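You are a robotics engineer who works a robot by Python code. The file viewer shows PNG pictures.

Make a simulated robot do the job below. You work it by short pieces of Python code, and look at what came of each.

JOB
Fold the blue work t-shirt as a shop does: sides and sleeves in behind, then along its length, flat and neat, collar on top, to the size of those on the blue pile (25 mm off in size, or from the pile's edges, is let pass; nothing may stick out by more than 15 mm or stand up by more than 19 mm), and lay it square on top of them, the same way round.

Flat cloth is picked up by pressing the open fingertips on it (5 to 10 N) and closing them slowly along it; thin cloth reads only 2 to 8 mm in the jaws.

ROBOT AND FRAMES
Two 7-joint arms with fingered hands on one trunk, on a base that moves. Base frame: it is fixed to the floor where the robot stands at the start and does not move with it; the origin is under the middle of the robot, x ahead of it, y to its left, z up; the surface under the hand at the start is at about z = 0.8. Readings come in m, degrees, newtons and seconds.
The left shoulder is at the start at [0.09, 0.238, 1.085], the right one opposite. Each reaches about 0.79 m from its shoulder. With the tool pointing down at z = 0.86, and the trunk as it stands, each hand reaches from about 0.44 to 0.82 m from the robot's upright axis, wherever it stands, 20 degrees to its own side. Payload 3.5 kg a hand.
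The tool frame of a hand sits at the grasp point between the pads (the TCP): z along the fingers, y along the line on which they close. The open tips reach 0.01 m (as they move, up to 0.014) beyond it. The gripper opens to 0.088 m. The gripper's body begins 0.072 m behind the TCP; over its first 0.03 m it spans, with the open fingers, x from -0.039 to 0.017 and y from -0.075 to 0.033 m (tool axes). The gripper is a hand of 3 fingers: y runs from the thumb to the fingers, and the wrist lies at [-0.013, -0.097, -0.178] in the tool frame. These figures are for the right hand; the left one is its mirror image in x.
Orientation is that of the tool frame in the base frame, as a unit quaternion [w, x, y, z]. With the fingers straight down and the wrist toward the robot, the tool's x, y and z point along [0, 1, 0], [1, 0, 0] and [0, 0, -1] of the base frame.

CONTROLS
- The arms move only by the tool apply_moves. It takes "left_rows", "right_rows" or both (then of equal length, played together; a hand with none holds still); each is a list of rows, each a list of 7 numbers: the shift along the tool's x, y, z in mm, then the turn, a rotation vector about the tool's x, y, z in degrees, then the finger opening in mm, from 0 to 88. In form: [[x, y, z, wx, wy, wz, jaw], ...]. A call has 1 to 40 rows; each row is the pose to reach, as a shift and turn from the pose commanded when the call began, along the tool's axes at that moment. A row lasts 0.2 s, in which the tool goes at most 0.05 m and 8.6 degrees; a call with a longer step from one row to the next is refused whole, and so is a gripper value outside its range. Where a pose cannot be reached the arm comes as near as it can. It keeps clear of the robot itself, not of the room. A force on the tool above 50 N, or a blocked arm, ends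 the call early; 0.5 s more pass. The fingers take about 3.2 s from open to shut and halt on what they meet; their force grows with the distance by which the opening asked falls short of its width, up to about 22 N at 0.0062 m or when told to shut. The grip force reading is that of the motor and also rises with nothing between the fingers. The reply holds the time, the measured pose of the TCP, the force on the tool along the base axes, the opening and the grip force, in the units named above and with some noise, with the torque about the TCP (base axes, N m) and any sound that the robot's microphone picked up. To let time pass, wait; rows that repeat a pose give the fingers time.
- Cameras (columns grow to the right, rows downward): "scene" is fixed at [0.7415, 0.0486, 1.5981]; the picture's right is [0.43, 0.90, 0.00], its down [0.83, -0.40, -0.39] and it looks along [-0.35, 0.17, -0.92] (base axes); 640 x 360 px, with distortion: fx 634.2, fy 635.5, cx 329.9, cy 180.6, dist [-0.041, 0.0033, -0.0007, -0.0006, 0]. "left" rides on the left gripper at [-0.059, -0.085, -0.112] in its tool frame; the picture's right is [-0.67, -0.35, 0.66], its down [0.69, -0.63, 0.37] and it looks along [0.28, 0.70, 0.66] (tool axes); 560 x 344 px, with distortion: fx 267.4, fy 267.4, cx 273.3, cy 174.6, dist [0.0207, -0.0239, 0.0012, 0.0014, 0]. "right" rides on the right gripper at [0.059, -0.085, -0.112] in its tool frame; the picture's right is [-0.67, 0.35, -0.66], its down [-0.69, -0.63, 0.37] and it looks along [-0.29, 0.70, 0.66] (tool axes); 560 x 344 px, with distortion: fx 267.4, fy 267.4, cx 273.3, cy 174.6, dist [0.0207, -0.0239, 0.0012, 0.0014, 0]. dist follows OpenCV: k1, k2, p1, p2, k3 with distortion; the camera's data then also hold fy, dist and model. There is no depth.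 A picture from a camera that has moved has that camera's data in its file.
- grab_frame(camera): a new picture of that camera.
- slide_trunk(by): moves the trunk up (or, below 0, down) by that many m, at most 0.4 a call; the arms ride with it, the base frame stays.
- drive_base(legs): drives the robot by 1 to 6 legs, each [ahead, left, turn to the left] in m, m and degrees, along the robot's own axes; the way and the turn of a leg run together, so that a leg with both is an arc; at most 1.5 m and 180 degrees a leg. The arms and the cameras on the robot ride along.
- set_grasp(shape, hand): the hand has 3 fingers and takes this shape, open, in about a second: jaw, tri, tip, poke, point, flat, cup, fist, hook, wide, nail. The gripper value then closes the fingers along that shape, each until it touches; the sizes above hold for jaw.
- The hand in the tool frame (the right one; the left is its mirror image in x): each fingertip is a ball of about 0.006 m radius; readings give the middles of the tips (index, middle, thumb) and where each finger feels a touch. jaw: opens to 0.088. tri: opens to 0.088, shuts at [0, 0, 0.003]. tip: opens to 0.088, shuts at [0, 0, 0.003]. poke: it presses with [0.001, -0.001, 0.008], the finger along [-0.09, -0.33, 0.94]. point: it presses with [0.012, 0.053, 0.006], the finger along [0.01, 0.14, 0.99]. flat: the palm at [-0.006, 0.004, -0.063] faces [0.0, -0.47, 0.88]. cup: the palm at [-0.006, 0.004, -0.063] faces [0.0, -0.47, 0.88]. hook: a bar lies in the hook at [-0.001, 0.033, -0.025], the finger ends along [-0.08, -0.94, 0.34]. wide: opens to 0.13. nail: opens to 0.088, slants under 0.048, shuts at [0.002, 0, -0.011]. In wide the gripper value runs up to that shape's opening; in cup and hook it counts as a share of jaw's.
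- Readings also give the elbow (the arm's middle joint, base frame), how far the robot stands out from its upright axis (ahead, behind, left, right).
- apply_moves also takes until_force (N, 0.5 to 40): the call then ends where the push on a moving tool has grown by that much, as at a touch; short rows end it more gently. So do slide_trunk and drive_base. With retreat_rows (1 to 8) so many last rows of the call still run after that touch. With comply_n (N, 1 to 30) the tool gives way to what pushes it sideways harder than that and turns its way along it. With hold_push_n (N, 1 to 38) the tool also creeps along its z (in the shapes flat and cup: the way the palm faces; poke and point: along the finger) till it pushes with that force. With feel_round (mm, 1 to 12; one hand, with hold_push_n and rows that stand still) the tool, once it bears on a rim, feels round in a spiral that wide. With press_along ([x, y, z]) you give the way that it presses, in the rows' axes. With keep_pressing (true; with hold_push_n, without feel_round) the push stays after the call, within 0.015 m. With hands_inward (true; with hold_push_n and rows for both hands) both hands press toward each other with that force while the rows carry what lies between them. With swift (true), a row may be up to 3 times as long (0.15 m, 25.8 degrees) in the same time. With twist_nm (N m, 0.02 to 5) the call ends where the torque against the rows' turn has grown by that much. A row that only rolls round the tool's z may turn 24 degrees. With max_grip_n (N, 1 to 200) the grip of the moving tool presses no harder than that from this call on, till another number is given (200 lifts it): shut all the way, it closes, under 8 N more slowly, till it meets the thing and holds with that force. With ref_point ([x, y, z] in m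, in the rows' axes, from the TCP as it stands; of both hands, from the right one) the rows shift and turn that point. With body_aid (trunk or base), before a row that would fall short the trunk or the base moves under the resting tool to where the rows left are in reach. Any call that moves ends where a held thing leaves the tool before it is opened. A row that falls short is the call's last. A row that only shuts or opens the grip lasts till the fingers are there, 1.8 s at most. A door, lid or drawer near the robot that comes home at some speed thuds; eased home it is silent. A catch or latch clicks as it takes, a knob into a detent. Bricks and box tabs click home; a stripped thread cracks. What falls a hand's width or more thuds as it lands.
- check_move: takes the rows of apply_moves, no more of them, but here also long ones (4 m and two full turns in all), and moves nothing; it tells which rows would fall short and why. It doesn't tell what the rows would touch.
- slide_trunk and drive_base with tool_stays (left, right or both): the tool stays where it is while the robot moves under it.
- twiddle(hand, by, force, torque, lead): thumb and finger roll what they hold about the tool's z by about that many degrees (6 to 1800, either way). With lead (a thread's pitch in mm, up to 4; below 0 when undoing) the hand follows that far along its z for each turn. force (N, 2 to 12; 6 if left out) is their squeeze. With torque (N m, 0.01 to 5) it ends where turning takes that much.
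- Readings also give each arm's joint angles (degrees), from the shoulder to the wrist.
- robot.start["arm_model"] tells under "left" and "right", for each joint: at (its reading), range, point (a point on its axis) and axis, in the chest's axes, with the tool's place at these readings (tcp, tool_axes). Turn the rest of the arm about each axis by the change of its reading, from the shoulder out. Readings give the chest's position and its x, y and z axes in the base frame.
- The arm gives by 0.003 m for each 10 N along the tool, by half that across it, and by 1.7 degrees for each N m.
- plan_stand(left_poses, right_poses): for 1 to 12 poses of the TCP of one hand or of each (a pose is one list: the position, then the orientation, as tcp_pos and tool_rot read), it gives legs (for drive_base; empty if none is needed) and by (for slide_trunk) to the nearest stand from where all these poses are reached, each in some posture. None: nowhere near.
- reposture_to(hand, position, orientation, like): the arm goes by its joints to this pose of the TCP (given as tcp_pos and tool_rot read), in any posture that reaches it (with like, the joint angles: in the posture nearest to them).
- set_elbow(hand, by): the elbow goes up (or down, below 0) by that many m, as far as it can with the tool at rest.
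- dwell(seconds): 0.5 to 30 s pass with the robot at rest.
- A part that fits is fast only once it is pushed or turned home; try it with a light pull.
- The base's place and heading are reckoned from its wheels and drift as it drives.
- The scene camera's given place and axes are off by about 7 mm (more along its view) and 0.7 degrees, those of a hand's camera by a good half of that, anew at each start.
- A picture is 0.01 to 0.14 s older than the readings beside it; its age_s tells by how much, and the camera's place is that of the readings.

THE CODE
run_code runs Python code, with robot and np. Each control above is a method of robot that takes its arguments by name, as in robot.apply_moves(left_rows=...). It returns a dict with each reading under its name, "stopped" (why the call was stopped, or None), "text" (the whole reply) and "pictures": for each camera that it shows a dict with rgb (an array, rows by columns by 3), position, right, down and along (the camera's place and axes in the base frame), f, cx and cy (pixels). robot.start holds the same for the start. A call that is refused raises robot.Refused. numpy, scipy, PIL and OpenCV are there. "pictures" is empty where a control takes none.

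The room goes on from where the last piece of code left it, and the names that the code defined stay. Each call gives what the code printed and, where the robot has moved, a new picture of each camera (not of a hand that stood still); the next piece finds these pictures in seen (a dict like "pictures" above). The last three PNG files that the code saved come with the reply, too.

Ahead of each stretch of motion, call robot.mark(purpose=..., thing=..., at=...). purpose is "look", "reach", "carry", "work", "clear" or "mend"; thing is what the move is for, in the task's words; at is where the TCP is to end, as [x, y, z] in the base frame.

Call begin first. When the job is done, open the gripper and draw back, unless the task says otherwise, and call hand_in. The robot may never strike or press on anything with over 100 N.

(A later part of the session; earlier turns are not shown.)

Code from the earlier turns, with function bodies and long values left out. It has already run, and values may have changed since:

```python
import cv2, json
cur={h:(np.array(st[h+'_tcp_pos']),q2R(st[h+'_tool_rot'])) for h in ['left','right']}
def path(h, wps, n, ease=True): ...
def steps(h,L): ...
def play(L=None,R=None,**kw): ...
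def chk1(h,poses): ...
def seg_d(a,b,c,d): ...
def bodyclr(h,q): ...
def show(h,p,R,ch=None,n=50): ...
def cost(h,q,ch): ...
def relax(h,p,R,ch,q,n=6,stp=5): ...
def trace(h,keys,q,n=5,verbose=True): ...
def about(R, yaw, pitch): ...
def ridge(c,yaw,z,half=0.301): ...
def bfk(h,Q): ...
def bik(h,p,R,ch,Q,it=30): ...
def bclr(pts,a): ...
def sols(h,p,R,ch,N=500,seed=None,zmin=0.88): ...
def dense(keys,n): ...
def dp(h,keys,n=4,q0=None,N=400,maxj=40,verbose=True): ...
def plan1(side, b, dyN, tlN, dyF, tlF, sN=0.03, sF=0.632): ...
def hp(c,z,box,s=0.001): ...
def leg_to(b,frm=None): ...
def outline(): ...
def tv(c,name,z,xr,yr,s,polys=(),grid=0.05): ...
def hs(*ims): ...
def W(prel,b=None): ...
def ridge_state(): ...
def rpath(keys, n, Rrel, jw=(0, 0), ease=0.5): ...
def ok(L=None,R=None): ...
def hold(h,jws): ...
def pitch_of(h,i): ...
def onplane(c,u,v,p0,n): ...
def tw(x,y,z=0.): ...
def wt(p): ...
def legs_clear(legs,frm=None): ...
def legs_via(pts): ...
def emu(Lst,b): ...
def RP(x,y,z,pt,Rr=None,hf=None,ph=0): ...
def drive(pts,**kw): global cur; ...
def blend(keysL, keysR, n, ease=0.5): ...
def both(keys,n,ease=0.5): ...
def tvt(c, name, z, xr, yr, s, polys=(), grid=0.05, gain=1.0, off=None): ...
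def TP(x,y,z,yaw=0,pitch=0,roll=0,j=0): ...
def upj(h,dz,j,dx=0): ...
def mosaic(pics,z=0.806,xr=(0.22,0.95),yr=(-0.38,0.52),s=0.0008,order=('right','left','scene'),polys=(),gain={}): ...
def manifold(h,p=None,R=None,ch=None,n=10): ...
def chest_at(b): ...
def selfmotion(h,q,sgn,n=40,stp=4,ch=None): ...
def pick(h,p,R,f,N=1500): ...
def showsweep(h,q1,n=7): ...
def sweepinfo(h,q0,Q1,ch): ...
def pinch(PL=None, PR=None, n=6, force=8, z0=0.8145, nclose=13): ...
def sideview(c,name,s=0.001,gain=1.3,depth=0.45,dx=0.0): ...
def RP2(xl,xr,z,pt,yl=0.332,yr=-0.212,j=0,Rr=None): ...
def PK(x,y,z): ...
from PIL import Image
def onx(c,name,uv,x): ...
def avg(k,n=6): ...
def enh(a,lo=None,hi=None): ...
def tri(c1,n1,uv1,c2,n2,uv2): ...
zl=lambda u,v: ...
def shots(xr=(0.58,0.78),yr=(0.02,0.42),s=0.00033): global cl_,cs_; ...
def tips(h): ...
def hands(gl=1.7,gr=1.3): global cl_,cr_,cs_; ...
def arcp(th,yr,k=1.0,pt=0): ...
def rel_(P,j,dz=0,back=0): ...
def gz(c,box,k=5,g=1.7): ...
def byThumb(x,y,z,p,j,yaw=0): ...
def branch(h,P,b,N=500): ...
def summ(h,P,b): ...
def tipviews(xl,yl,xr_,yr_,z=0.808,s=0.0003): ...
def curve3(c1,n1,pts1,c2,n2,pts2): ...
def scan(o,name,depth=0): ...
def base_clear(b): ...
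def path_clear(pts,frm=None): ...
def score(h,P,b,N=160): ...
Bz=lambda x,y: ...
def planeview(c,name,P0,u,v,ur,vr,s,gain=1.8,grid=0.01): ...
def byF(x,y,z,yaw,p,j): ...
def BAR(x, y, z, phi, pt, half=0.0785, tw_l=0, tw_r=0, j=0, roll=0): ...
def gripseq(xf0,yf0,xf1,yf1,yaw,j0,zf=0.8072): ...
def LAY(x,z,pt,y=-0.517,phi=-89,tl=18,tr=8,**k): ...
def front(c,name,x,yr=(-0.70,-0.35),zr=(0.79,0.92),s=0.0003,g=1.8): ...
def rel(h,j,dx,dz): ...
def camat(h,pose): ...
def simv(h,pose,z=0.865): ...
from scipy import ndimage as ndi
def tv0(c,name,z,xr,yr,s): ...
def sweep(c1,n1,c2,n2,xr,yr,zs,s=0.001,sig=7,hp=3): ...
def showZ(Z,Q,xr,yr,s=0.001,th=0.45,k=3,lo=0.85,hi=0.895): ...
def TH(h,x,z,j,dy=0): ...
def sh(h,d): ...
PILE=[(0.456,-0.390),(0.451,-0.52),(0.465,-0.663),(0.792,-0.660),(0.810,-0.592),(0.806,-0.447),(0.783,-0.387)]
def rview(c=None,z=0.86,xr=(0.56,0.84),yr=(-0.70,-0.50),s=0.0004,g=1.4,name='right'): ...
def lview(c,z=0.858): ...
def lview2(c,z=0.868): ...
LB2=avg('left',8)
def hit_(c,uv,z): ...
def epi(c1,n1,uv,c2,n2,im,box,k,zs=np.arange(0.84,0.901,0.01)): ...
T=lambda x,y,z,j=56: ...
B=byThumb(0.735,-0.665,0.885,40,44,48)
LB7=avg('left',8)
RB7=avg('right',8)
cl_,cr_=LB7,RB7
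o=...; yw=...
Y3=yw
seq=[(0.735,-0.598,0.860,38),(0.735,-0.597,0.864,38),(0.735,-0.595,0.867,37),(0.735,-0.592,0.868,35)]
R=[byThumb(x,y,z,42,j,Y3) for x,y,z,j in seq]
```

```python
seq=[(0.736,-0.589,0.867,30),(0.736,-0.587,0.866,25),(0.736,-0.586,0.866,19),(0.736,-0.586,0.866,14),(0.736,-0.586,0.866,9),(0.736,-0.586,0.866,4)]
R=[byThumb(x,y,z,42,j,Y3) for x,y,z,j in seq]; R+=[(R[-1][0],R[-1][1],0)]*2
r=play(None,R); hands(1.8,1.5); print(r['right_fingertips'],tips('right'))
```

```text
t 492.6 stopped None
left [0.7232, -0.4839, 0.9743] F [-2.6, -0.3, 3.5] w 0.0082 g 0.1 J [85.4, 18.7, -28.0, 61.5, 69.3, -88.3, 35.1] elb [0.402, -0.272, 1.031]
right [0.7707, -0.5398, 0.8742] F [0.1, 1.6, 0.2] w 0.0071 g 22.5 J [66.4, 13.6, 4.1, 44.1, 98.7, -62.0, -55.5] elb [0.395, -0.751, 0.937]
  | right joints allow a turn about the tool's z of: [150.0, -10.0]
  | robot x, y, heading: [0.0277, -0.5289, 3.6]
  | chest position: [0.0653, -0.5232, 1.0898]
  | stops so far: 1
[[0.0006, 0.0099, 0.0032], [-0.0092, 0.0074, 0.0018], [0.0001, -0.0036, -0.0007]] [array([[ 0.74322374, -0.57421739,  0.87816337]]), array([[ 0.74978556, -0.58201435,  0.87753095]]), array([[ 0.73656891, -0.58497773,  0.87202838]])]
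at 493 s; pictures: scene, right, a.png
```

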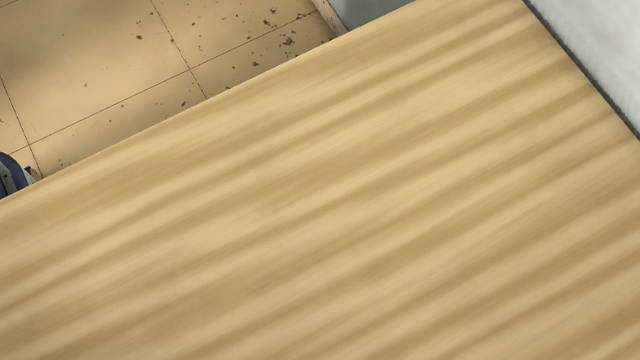

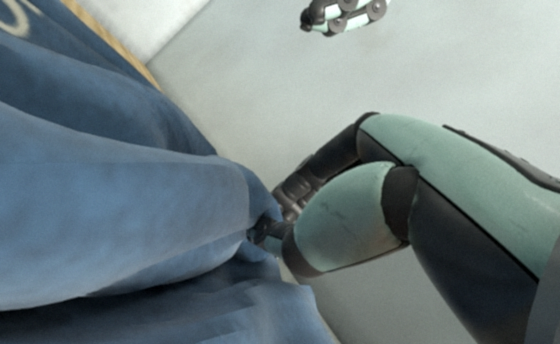

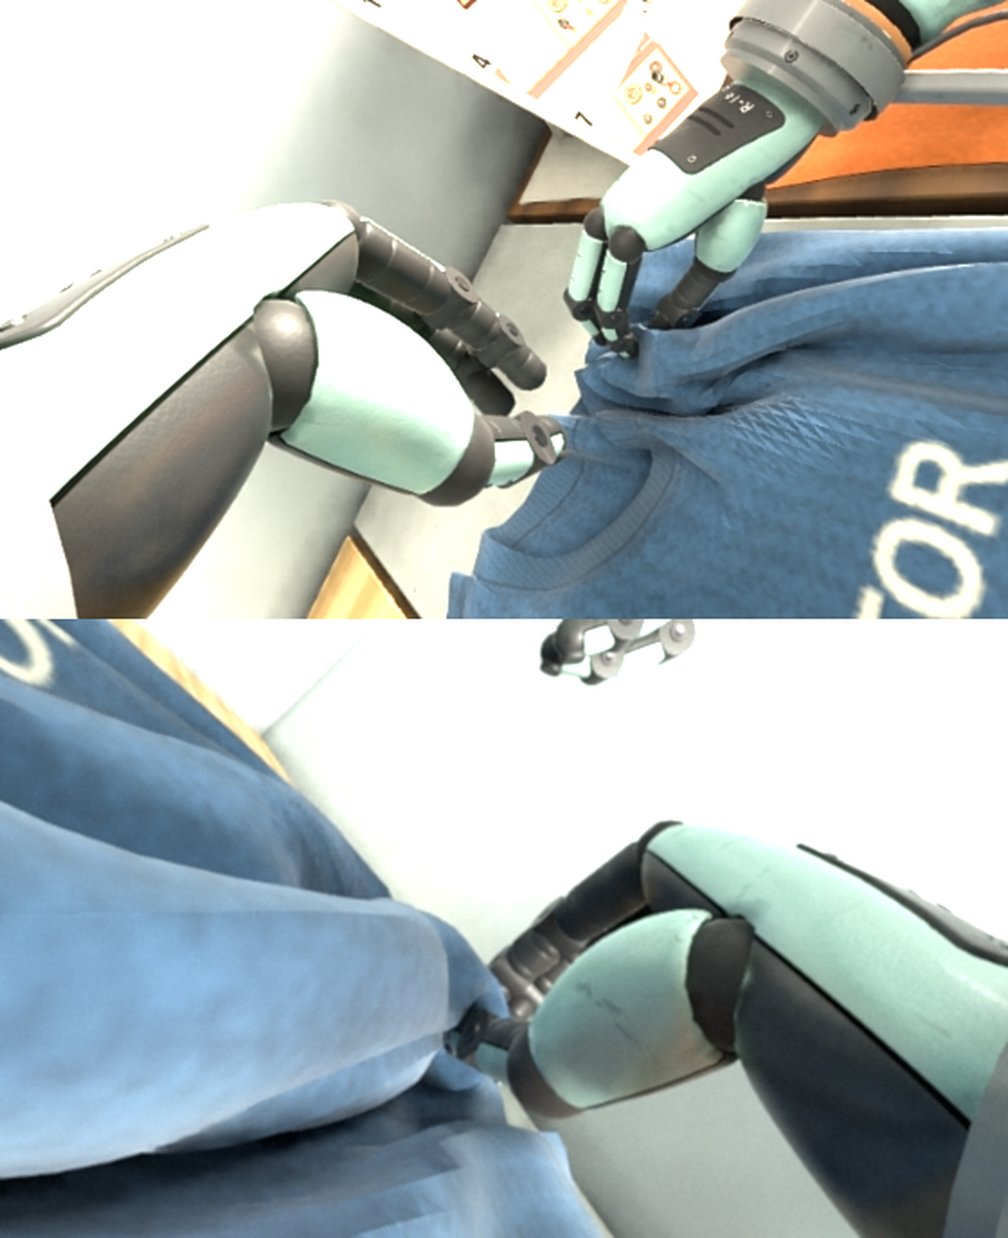

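```python
p0=wt(cur['right'][0]); print(p0)
W=[TP(p0[0]+0.001,p0[1]-0.004,p0[2]+0.016,Y3-1,42,0,0),TP(p0[0]+0.005,p0[1]-0.022,p0[2]+0.028,Y3-4,43,0,0),TP(p0[0]+0.010,p0[1]-0.048,p0[2]+0.026,Y3-8,44,0,0)]
robot.mark(purpose='mend',thing='blue work t-shirt',at=[float(v) for v in W[-1][0]])
R=path('right',W,9); o=ok(None,R); print(o)
if o=='OK': r=play(None,R)
hands(1.8,1.5); print(tips('right'))
def lview3(c,z=0.868): return tvt(c,'left',z,(0.60,0.84),(-0.70,-0.42),0.0004,polys=[PILE],gain=1.9,grid=0.02)
Image.fromarray(np.hstack([lview3(LB2),lview3(cl_)])).save('/tmp/b.png')
```

```text
[ 0.73840975 -0.5824274   0.87391704]
OK
t 495.0 stopped None
left [0.7233, -0.4839, 0.9743] F [-2.8, -0.4, 3.4] w 0.0082 g 0.1 J [85.4, 18.7, -28.0, 61.5, 69.3, -88.3, 35.1] elb [0.402, -0.272, 1.031]
right [0.7829, -0.5877, 0.9002] F [1.1, 0.3, -0.1] w 0.0037 g 22.2 J [62.0, 17.3, 4.6, 54.4, 94.1, -57.2, -47.6] elb [0.385, -0.778, 0.922]
  | right joints allow a turn about the tool's z of: [160.0, -30.0]
  | robot x, y, heading: [0.0277, -0.5289, 3.6]
  | chest position: [0.0653, -0.5233, 1.0898]
  | stops so far: 1
[array([[ 0.74781193, -0.6180894 ,  0.90393655]]), array([[ 0.76082019, -0.63114063,  0.90367103]]), array([[ 0.74553569, -0.62943483,  0.89682599]])]
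at 495 s; pictures: scene, right, a.png, b.png
```

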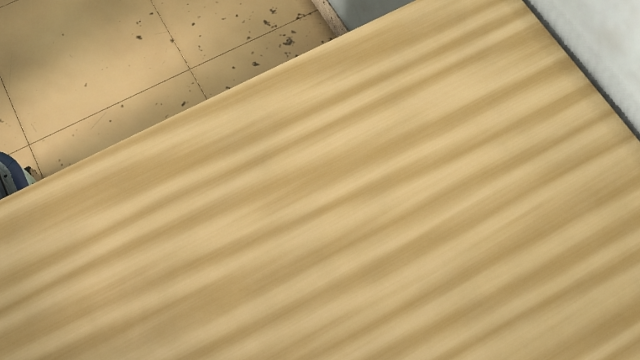

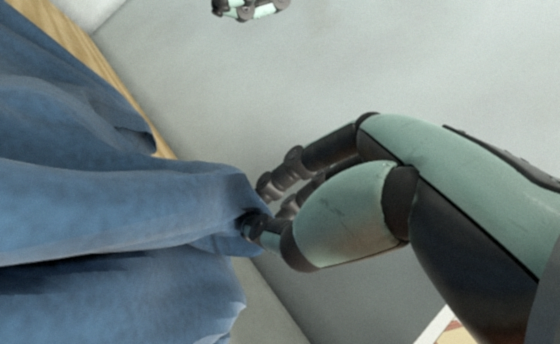

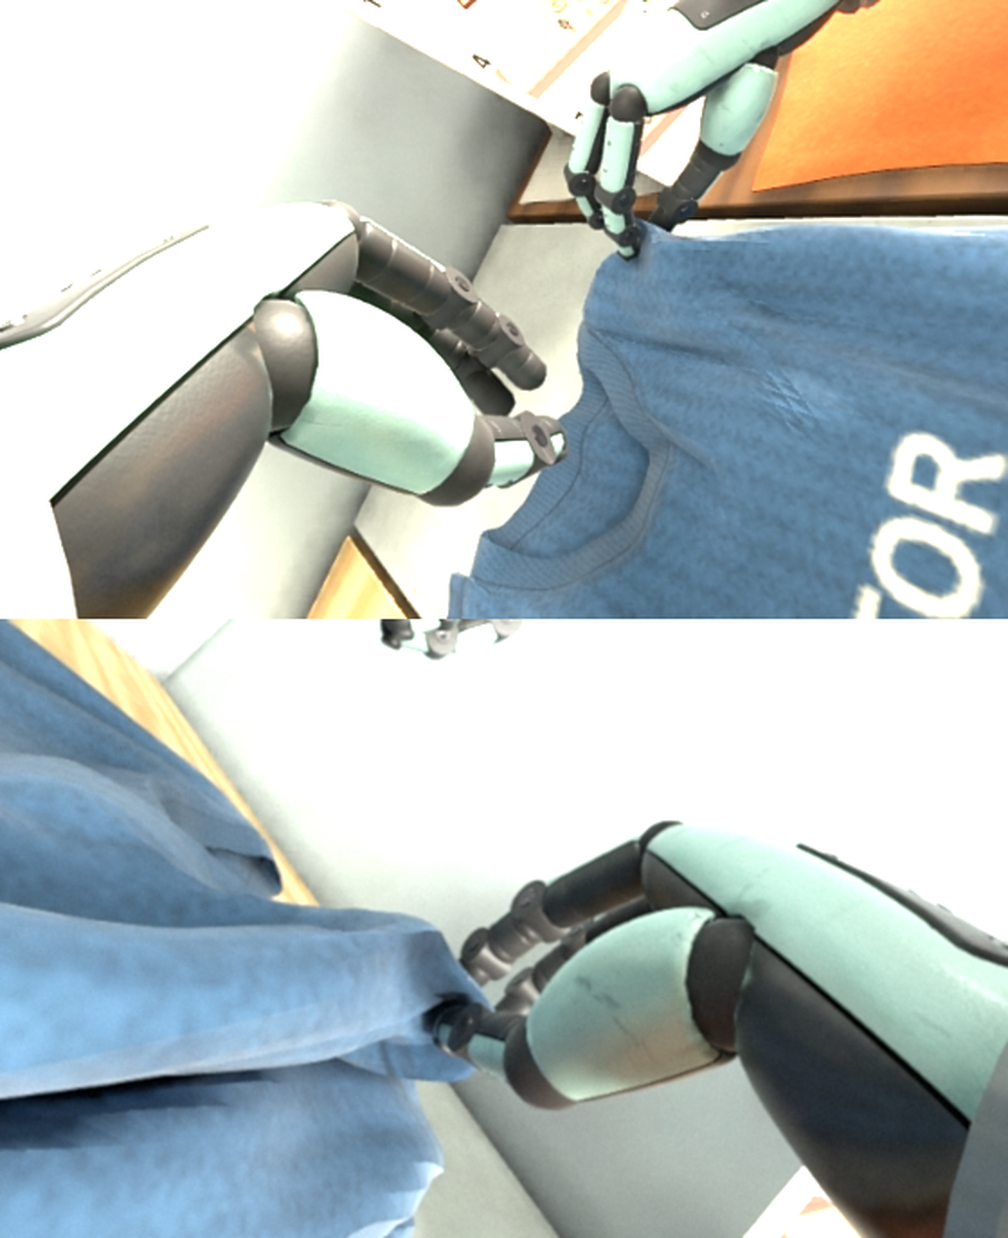

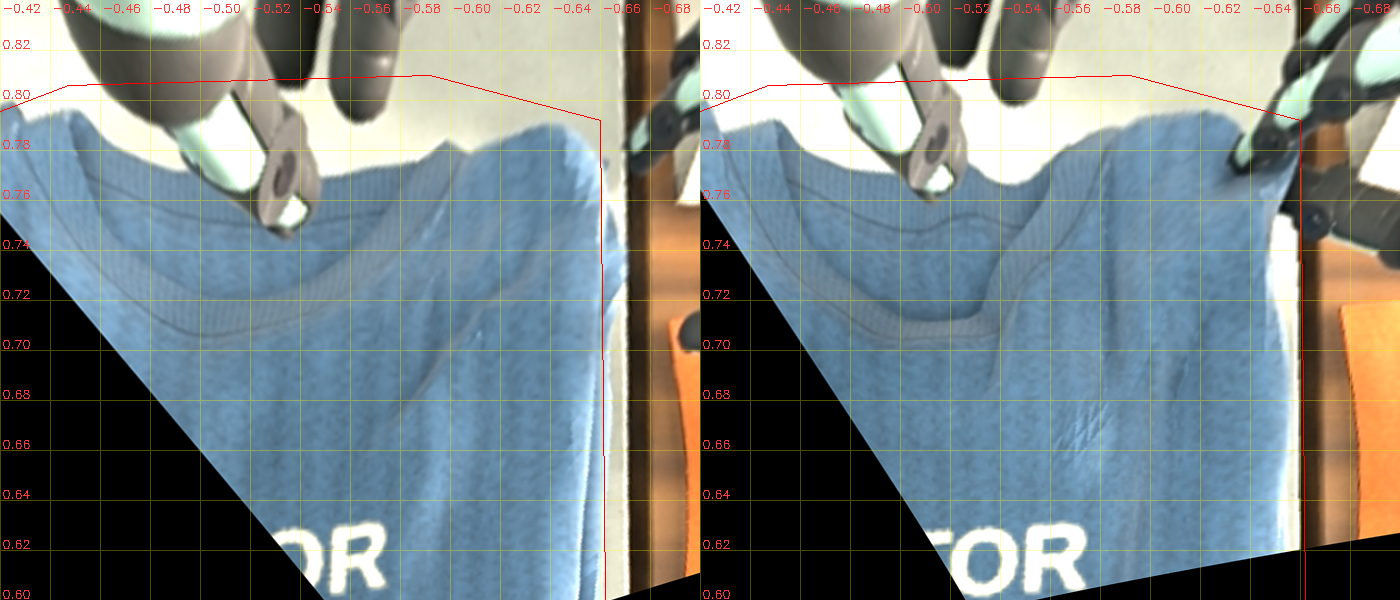

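```python
p0=wt(cur['right'][0]); print(p0)
W=[TP(0.750,-0.646,0.897,Y3-9,44,0,0),TP(0.751,-0.656,0.882,Y3-10,44,0,0)]
robot.mark(purpose='mend',thing='blue work t-shirt',at=[float(v) for v in W[-1][0]])
R=path('right',W,6); r=play(None,R)
hands(1.8,1.5); print(tips('right'))
Image.fromarray(np.hstack([lview3(LB2),lview3(cl_)])).save('/tmp/b.png')
```

```text
[ 0.74840975 -0.6304274   0.89991704]
t 497.3 stopped None
left [0.7233, -0.484, 0.9743] F [-2.8, -0.3, 3.4] w 0.0082 g 0.0 J [85.4, 18.7, -28.0, 61.5, 69.3, -88.3, 35.1] elb [0.402, -0.272, 1.031]
right [0.7875, -0.6123, 0.882] F [-0.8, -0.1, 0.8] w 0.0037 g 21.7 J [60.7, 18.1, 6.6, 52.2, 95.8, -56.9, -52.0] elb [0.3809, -0.785, 0.918]
  | right joints allow a turn about the tool's z of: [160.0, -20.0]
  | robot x, y, heading: [0.0277, -0.5289, 3.6]
  | chest position: [0.0653, -0.5234, 1.0898]
  | stops so far: 1
[array([[ 0.75083313, -0.64364865,  0.8860195 ]]), array([[ 0.76337798, -0.65714592,  0.88575398]]), array([[ 0.74816233, -0.65490773,  0.87890895]])]
at 497 s; pictures: scene, right, a.png, b.png
```

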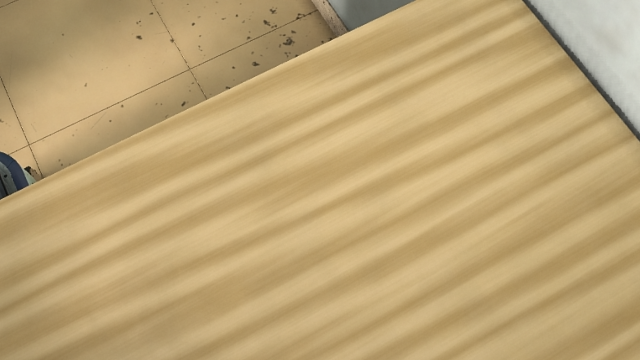

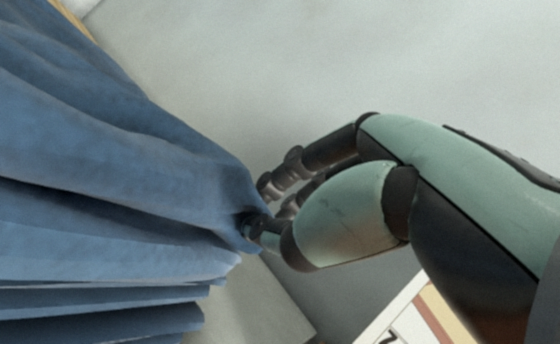

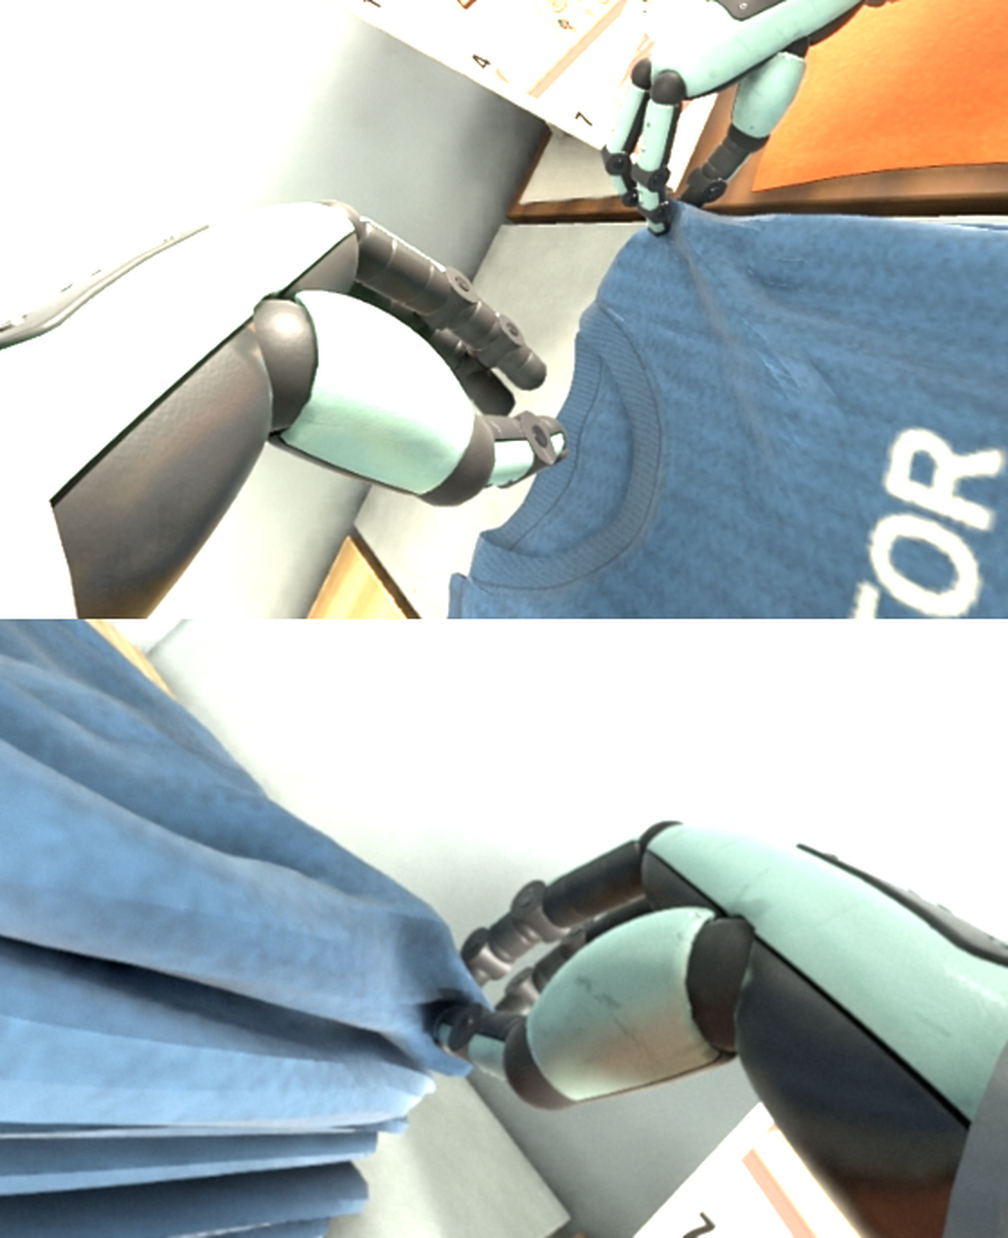

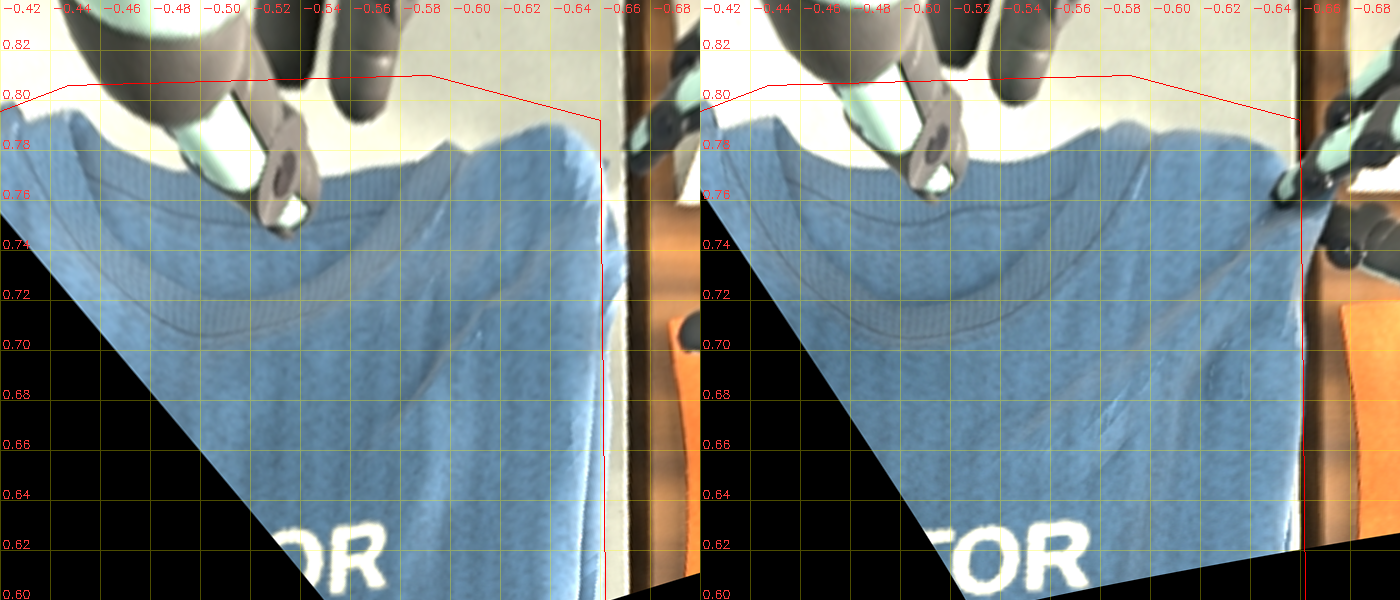

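```python
yw=Y3-10
R=[TP(0.751,-0.657,0.878,yw,44,0,0),TP(0.751,-0.657,0.875,yw,44,0,0)]
th=wt(R[-1][0]+R[-1][1]@np.array([0,-0.0065,0.003])); print(th)
seq=[(0,0,0,7),(0,0,0,13),(0,-0.001,0,19),(-0.002,-0.005,0,24),(-0.007,-0.013,0.0,29),(-0.016,-0.024,0.001,34),(-0.028,-0.034,0.003,39),(-0.038,-0.040,0.005,42)]
R+=[byThumb(th[0]+a,th[1]+b,th[2]+c_,44,j,yw) for a,b,c_,j in seq]
robot.mark(purpose='clear',thing='blue work t-shirt',at=[float(v) for v in R[-1][0]])
o=ok(None,R); print(o)
if o=='OK': r=play(None,R)
hands(1.8,1.4); LB8,RB8=cl_,cr_; print(wt(cr_['position']))
Image.fromarray(np.hstack([lview3(LB2),lview3(cl_)])).save('/tmp/b.png')
Image.fromarray(planeview(cr_,'right',(0,-0.655,0),(1,0,0),(0,0,1),(0.60,0.82),(0.80,0.91),0.0002,gain=1.5)).save('/tmp/c.png')
```

```text
[ 0.74919963 -0.65886434  0.8683267 ]
OK
t 499.7 stopped None
left [0.7232, -0.4841, 0.9743] F [-2.8, -0.4, 3.4] w 0.0082 g 0.0 J [85.4, 18.7, -28.0, 61.4, 69.3, -88.2, 35.0] elb [0.402, -0.272, 1.031]
right [0.7611, -0.6442, 0.8946] F [1.8, 1.5, -0.6] w 0.0405 g 0.1 J [54.0, 21.8, 6.0, 65.0, 95.5, -60.0, -42.8] elb [0.36, -0.814, 0.897]
  | right joints allow a turn about the tool's z of: [180.0, -40.0]
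  | robot x, y, heading: [0.0278, -0.5289, 3.6]
  | chest position: [0.0651, -0.5237, 1.0898]
  | stops so far: 1
[ 0.58544364 -0.74609039  0.9165    ]
at 500 s; pictures: scene, right, a.png, b.png, c.png
```

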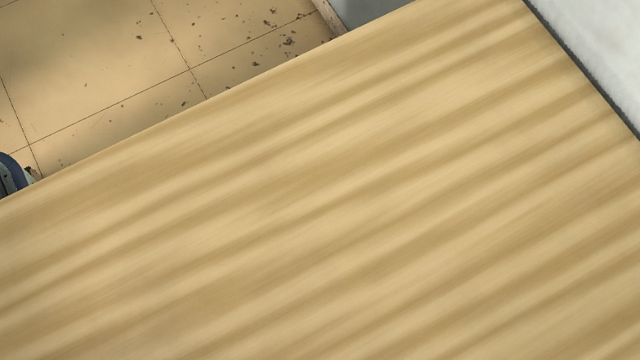

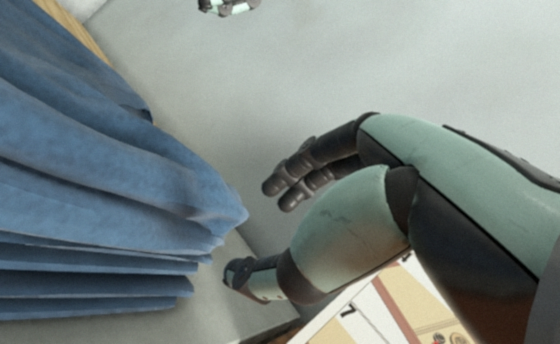

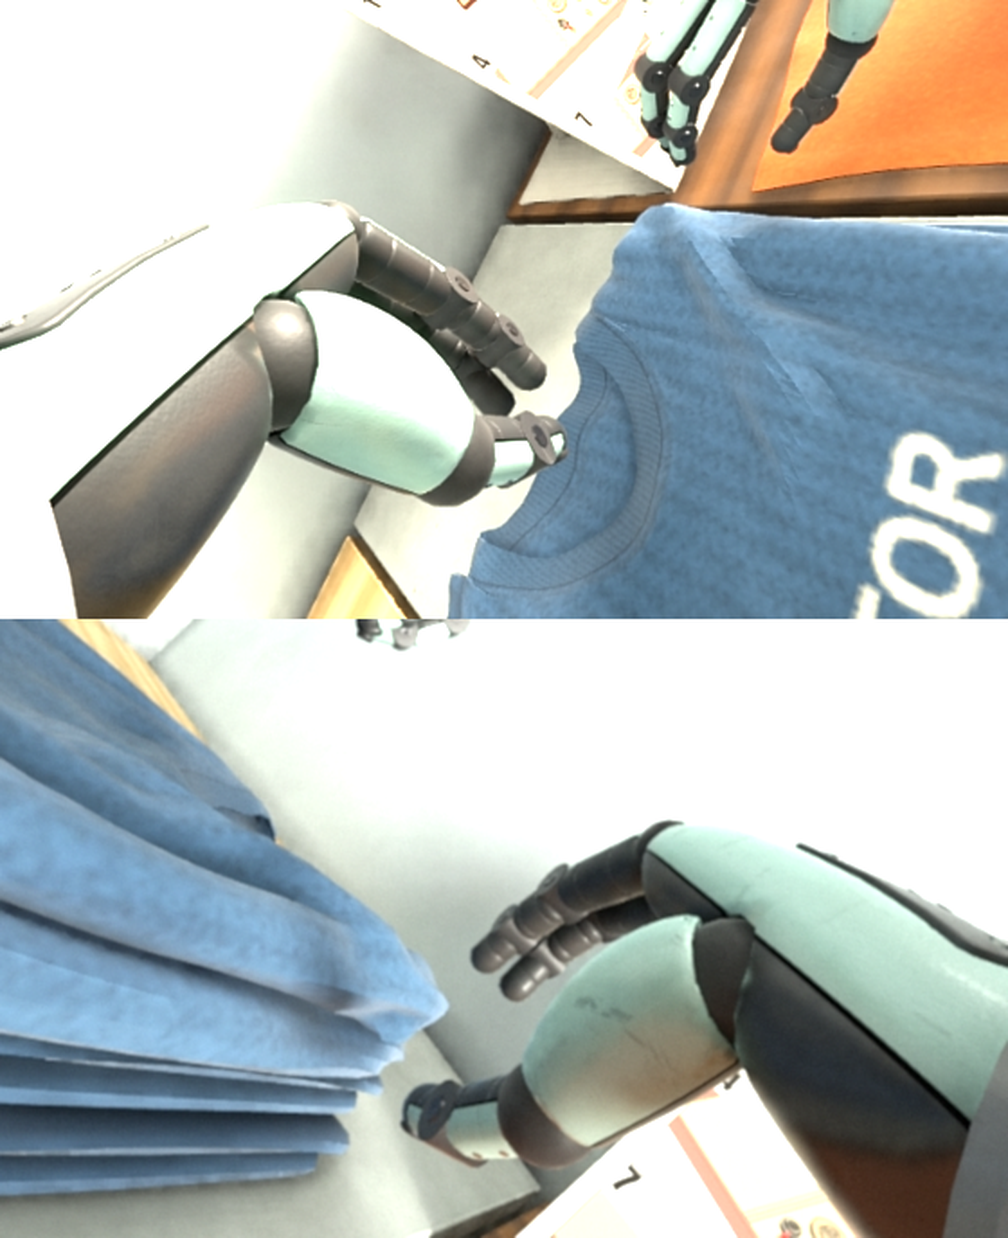

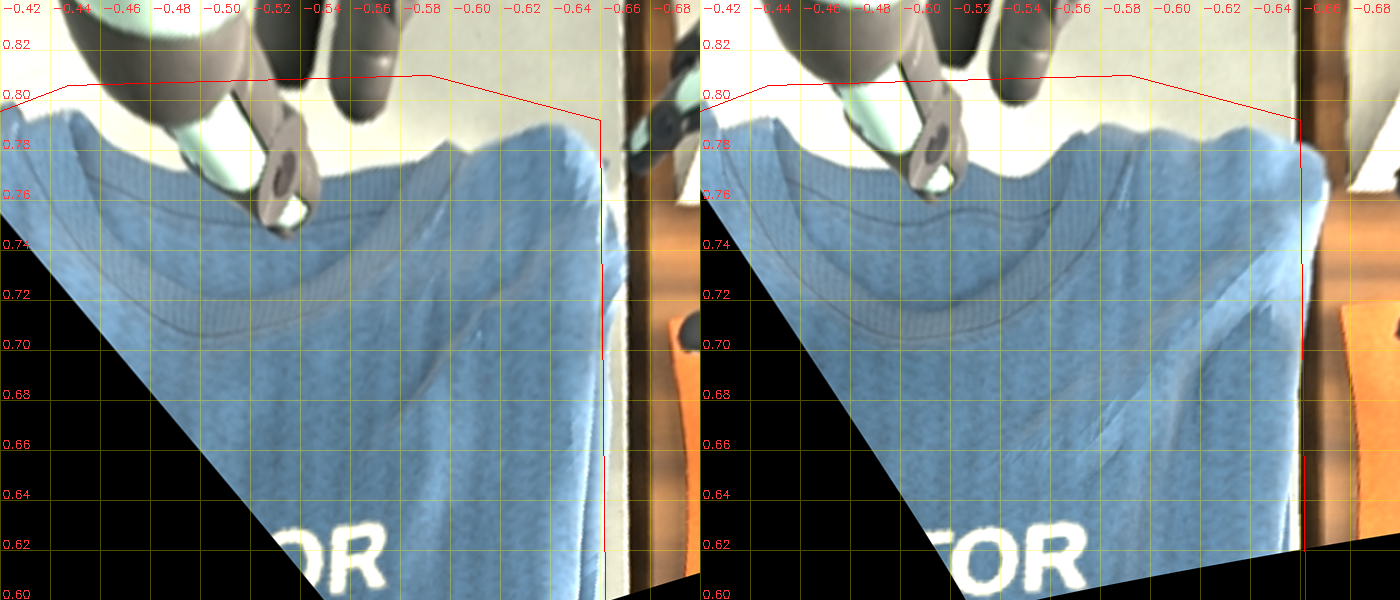

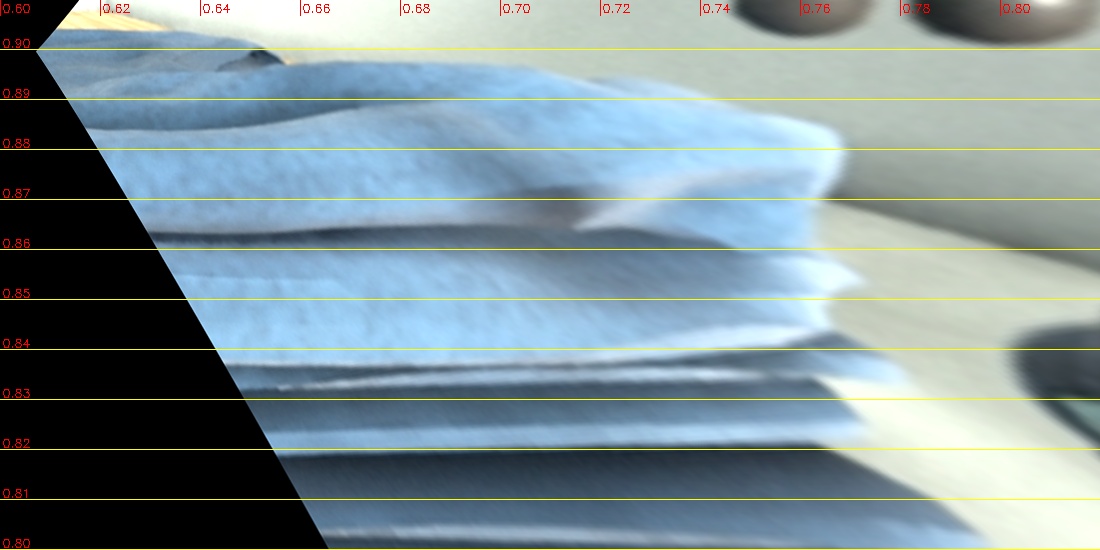

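```python
B=TP(0.675,-0.705,0.965,22,4,0,12)
robot.mark(purpose='look',thing='blue work t-shirt',at=[float(v) for v in B[0]])
R=path('right',[TP(0.712,-0.695,0.925,40,32,0,30),B],10); o=ok(None,R); print(o,steps('right',R))
if o=='OK': r=play(None,R)
LB9=avg('left',14); RB9=avg('right',14); cl_,cr_=LB9,RB9; print(wt(cr_['position']))
xr2=(0.60,0.82); yr2=(-0.68,-0.46); zs=np.arange(0.845,0.90,0.0005)
S=sweep(LB9,'left',RB9,'right',xr2,yr2,zs,s=0.0007,sig=6,hp=3); Z3=zs[S.argmax(0)]; Q3=S.max(0)
def showZ2(Z,Q,xr,yr,s,th=0.45,k=3,lo=0.85,hi=0.895,st=0.01):
    im=cv2.applyColorMap(np.clip((Z-lo)/(hi-lo)*255,0,255).astype(np.uint8),cv2.COLORMAP_TURBO)[...,::-1].copy(); im[Q<th]=60
    im=cv2.resize(im,None,fx=k,fy=k,interpolation=cv2.INTER_NEAREST)
    for x in np.arange(xr[1]-st,xr[0],-st):
        i=int((xr[1]-x)/s)
        if i>=Z.shape[0]: continue
        cv2.putText(im,'%.2f'%x,(0,i*k+4),0,0.4,(255,255,255),1)
        for y in np.arange(yr[1]-st,yr[0],-st):
            j=int((yr[1]-y)/s)
            if j>=Z.shape[1]: continue
            if i<=int(st/s)+1: cv2.putText(im,'%.2f'%(-y),(j*k-14,12),0,0.4,(255,255,255),1)
            if Q[i,j]>=th: cv2.putText(im,'%d'%(round(Z[i,j]*1000)-800),(j*k-8,i*k+4),0,0.45,(0,0,0),1)
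    return im
Image.fromarray(showZ2(Z3,Q3,xr2,yr2,0.0007)).save('/tmp/a.png')
Image.fromarray(np.hstack([tvt(LB9,'left',0.875,xr2,yr2,0.0004,polys=[PILE],gain=1.9,grid=0.02),tvt(RB9,'right',0.875,xr2,yr2,0.0004,polys=[PILE],gain=1.4,grid=0.02)])).save('/tmp/b.png')
```

```text
OK (np.float64(0.011012905055980758), np.float64(6.012117297554054))
t 502.1 stopped None
left [0.7232, -0.4841, 0.9743] F [-2.8, -0.3, 3.5] w 0.0082 g 0.0 J [85.4, 18.7, -28.0, 61.5, 69.3, -88.3, 35.1] elb [0.402, -0.272, 1.031]
right [0.7145, -0.6659, 0.966] F [-0.2, -2.0, -0.9] w 0.0133 g 0.1 J [69.1, 34.5, -13.4, 81.1, 75.7, -103.6, 39.5] elb [0.404, -0.841, 0.983]
  | right joints allow a turn about the tool's z of: [120.0, -70.0]
  | robot x, y, heading: [0.0277, -0.5289, 3.6]
  | chest position: [0.0653, -0.5235, 1.0898]
  | stops so far: 1
[ 0.56811614 -0.68611158  1.0722    ]
at 502 s; pictures: scene, right, a.png, b.png
```

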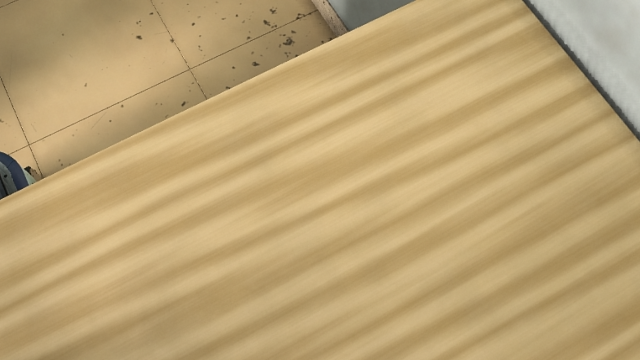

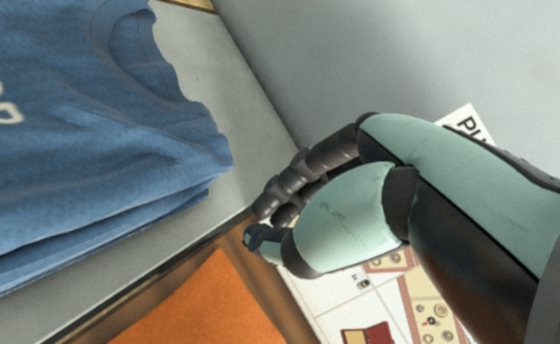

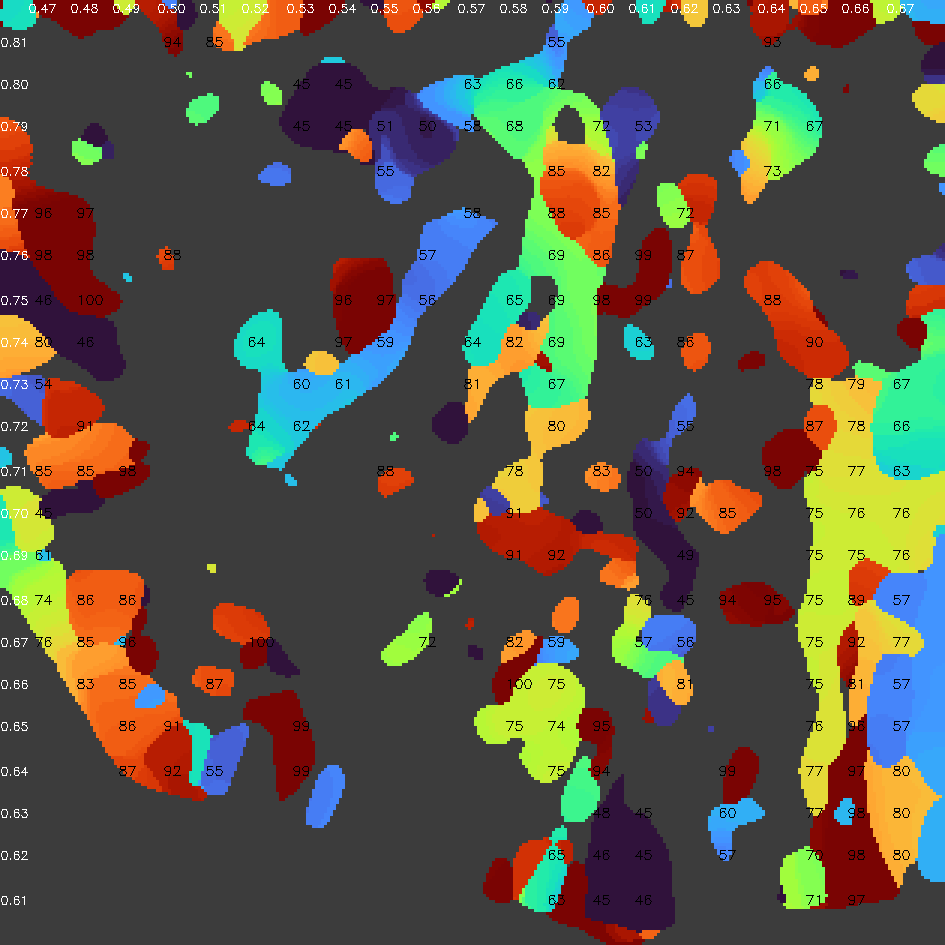

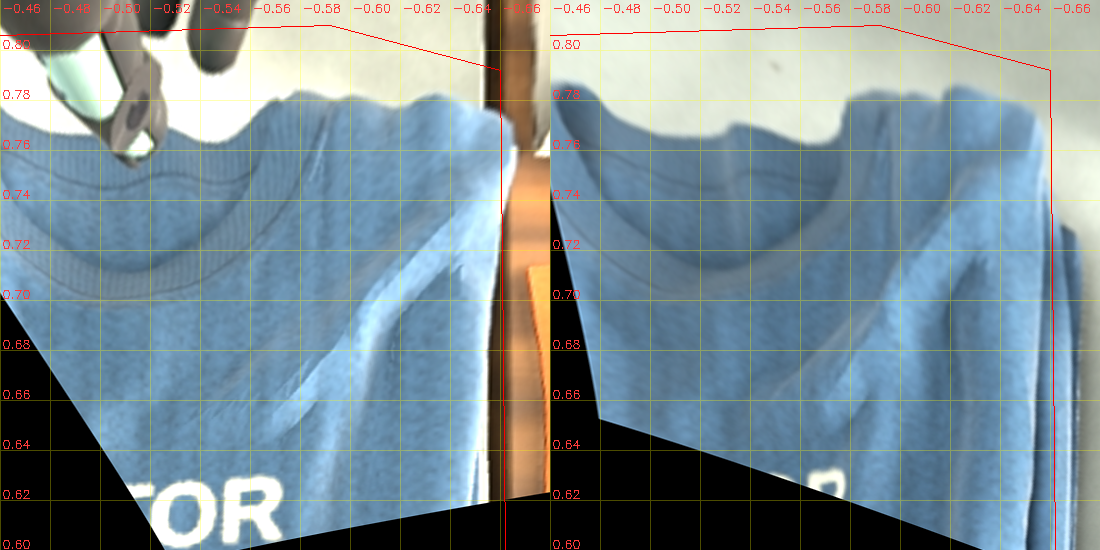

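```python
def sweep2(c1,n1,c2,n2,xr,yr,zs,s=0.001,sig=7,lo=1.2,hp=5,t=0.015):
    S=[]
    for z in zs:
        a=tv0(c1,n1,z,xr,yr,s).sum(2); b=tv0(c2,n2,z,xr,yr,s).sum(2); m=(a>1)&(b>1)
        a=np.log(np.maximum(a,5)); b=np.log(np.maximum(b,5))
        f=lambda x,l: ndi.gaussian_filter(x,l)-ndi.gaussian_filter(x,hp)
        a=np.tanh(f(a,lo*1.2)/t); b=np.tanh(f(b,lo*0.7)/t); m=ndi.binary_erosion(m,iterations=5); a*=m; b*=m
        g=lambda x: ndi.gaussian_filter(x,sig)
        S.append(g(a*b)/np.sqrt(g(a*a)*g(b*b)+1e-6))
    return np.array(S)
def sgm(S,P=0.02):
    C=(1-S).transpose(1,2,0); n=C.shape[2]; pen=P*np.minimum(np.abs(np.arange(n)[:,None]-np.arange(n)[None])**1.5,60); T=np.zeros_like(C)
    for ax in (0,1):
        for d in (1,-1):
            A=np.moveaxis(C,ax,0)[::d]; Lr=np.zeros_like(A); Lr[0]=A[0]
            for i in range(1,len(A)):
                p=Lr[i-1]; Lr[i]=A[i]+(p[:,None,:]+pen[None]).min(2)-p.min(1,keepdims=True)
            T+=np.moveaxis(Lr[::d],0,ax)
    return T.argmin(2)
zs=np.arange(0.845,0.90,0.001)
ims=[]
for lo,hp in ((0.8,2.0),(1.2,3.5)):
    S=sweep2(LB9,'left',RB9,'right',xr2,yr2,zs,sig=2.5,lo=lo,hp=hp,t=0.008); I=sgm(S,0.35); Z3=zs[I]; Q3=ndi.gaussian_filter(np.take_along_axis(S,I[None],0)[0],3)
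    ims.append(showZ2(Z3,Q3,xr2,yr2,0.001,th=0.2,k=4))
Image.fromarray(np.hstack(ims)).save('/tmp/a.png')
```

```text
at 502 s; pictures: a.png
```

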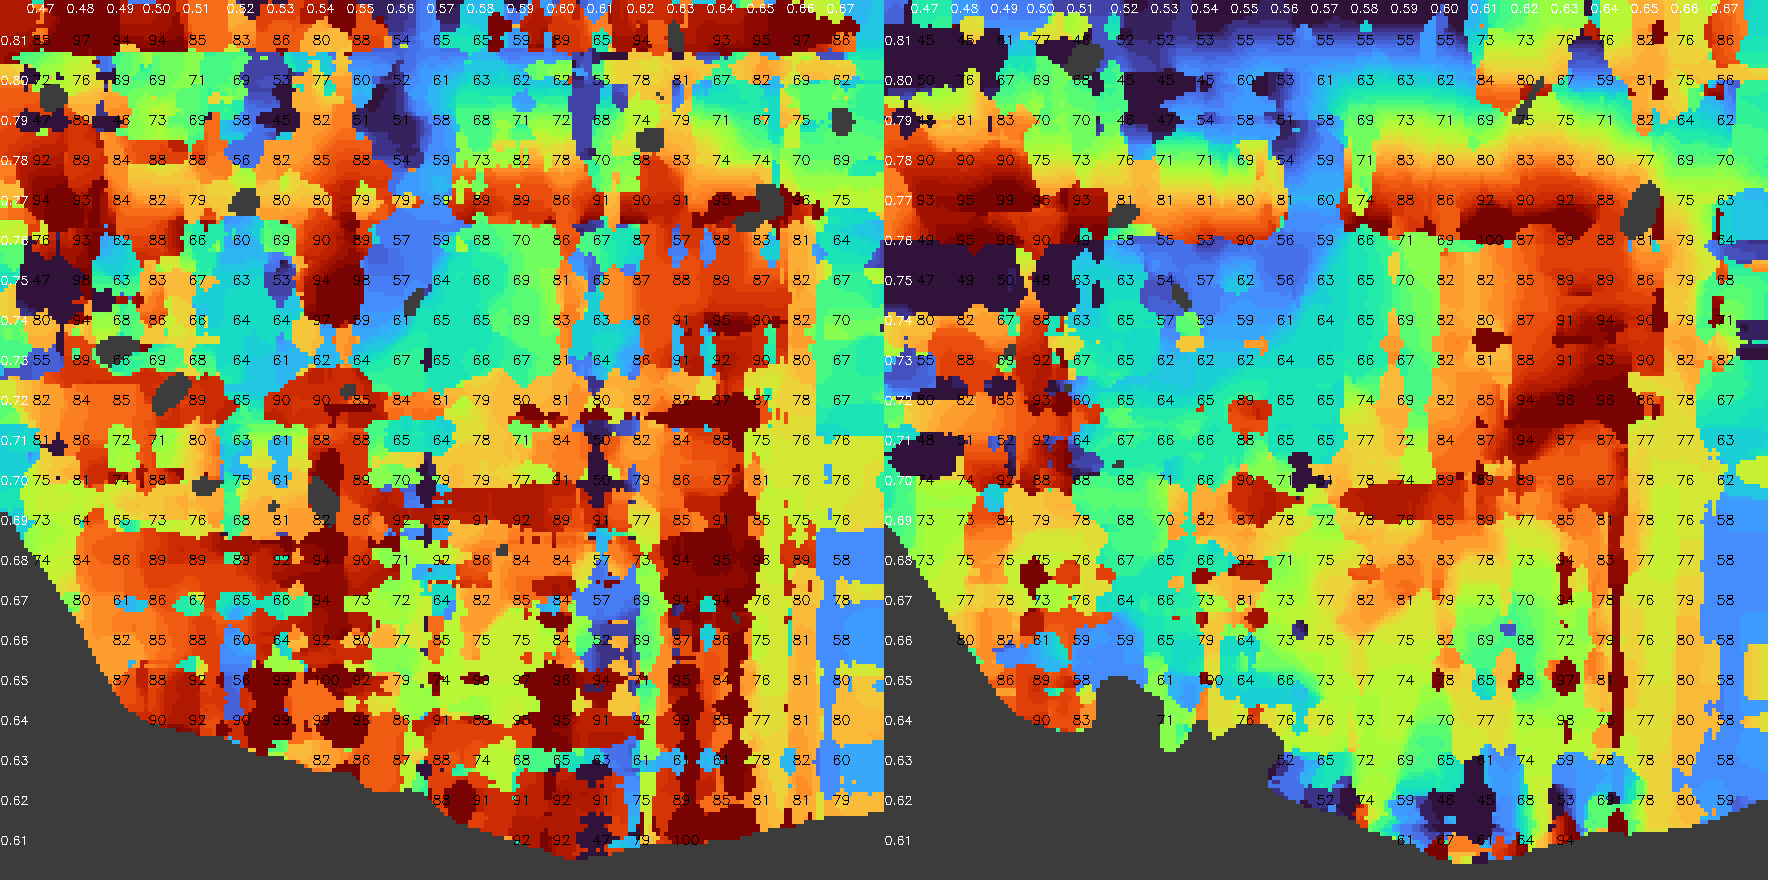

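```python
def shiftc(c,dx):
    c=dict(c); c['position']=c['position']+tw(dx,0,0); return c
def bestdx(cl,cr,xr,yr,zs=np.arange(0.85,0.895,0.0015)):
    sc_=[]
    dxs=np.arange(-0.005,0.0051,0.001)
    for dx in dxs:
        S=sweep2(cl,'left',shiftc(cr,dx),'right',xr,yr,zs,sig=5,lo=0.9,hp=2.5,t=0.01); sc_.append(S.max(0).mean())
    print(np.round(sc_,3)); return dxs[int(np.argmax(sc_))]
def hmap(cl,cr,xr,yr,dx,k=4,P=0.35,st=0.01,lo=0.9,hp=2.5,sig=2.5):
    zs=np.arange(0.845,0.90,0.001)
    S=sweep2(cl,'left',shiftc(cr,dx),'right',xr,yr,zs,sig=sig,lo=lo,hp=hp,t=0.01); I=sgm(S,P); Z=zs[I]; Q=ndi.gaussian_filter(np.take_along_axis(S,I[None],0)[0],3)
    return showZ2(Z,Q,xr,yr,0.001,th=0.3,k=k,st=st),Z,Q
dx=bestdx(LB9,RB9,(0.64,0.75),(-0.64,-0.53)); print(dx)
im,Z3,Q3=hmap(LB9,RB9,xr2,yr2,dx); Image.fromarray(im).save('/tmp/a.png')
```

```text
[0.484 0.546 0.56  0.511 0.459 0.442 0.44  0.446 0.452 0.442 0.425]
-0.003
at 502 s; pictures: a.png
```

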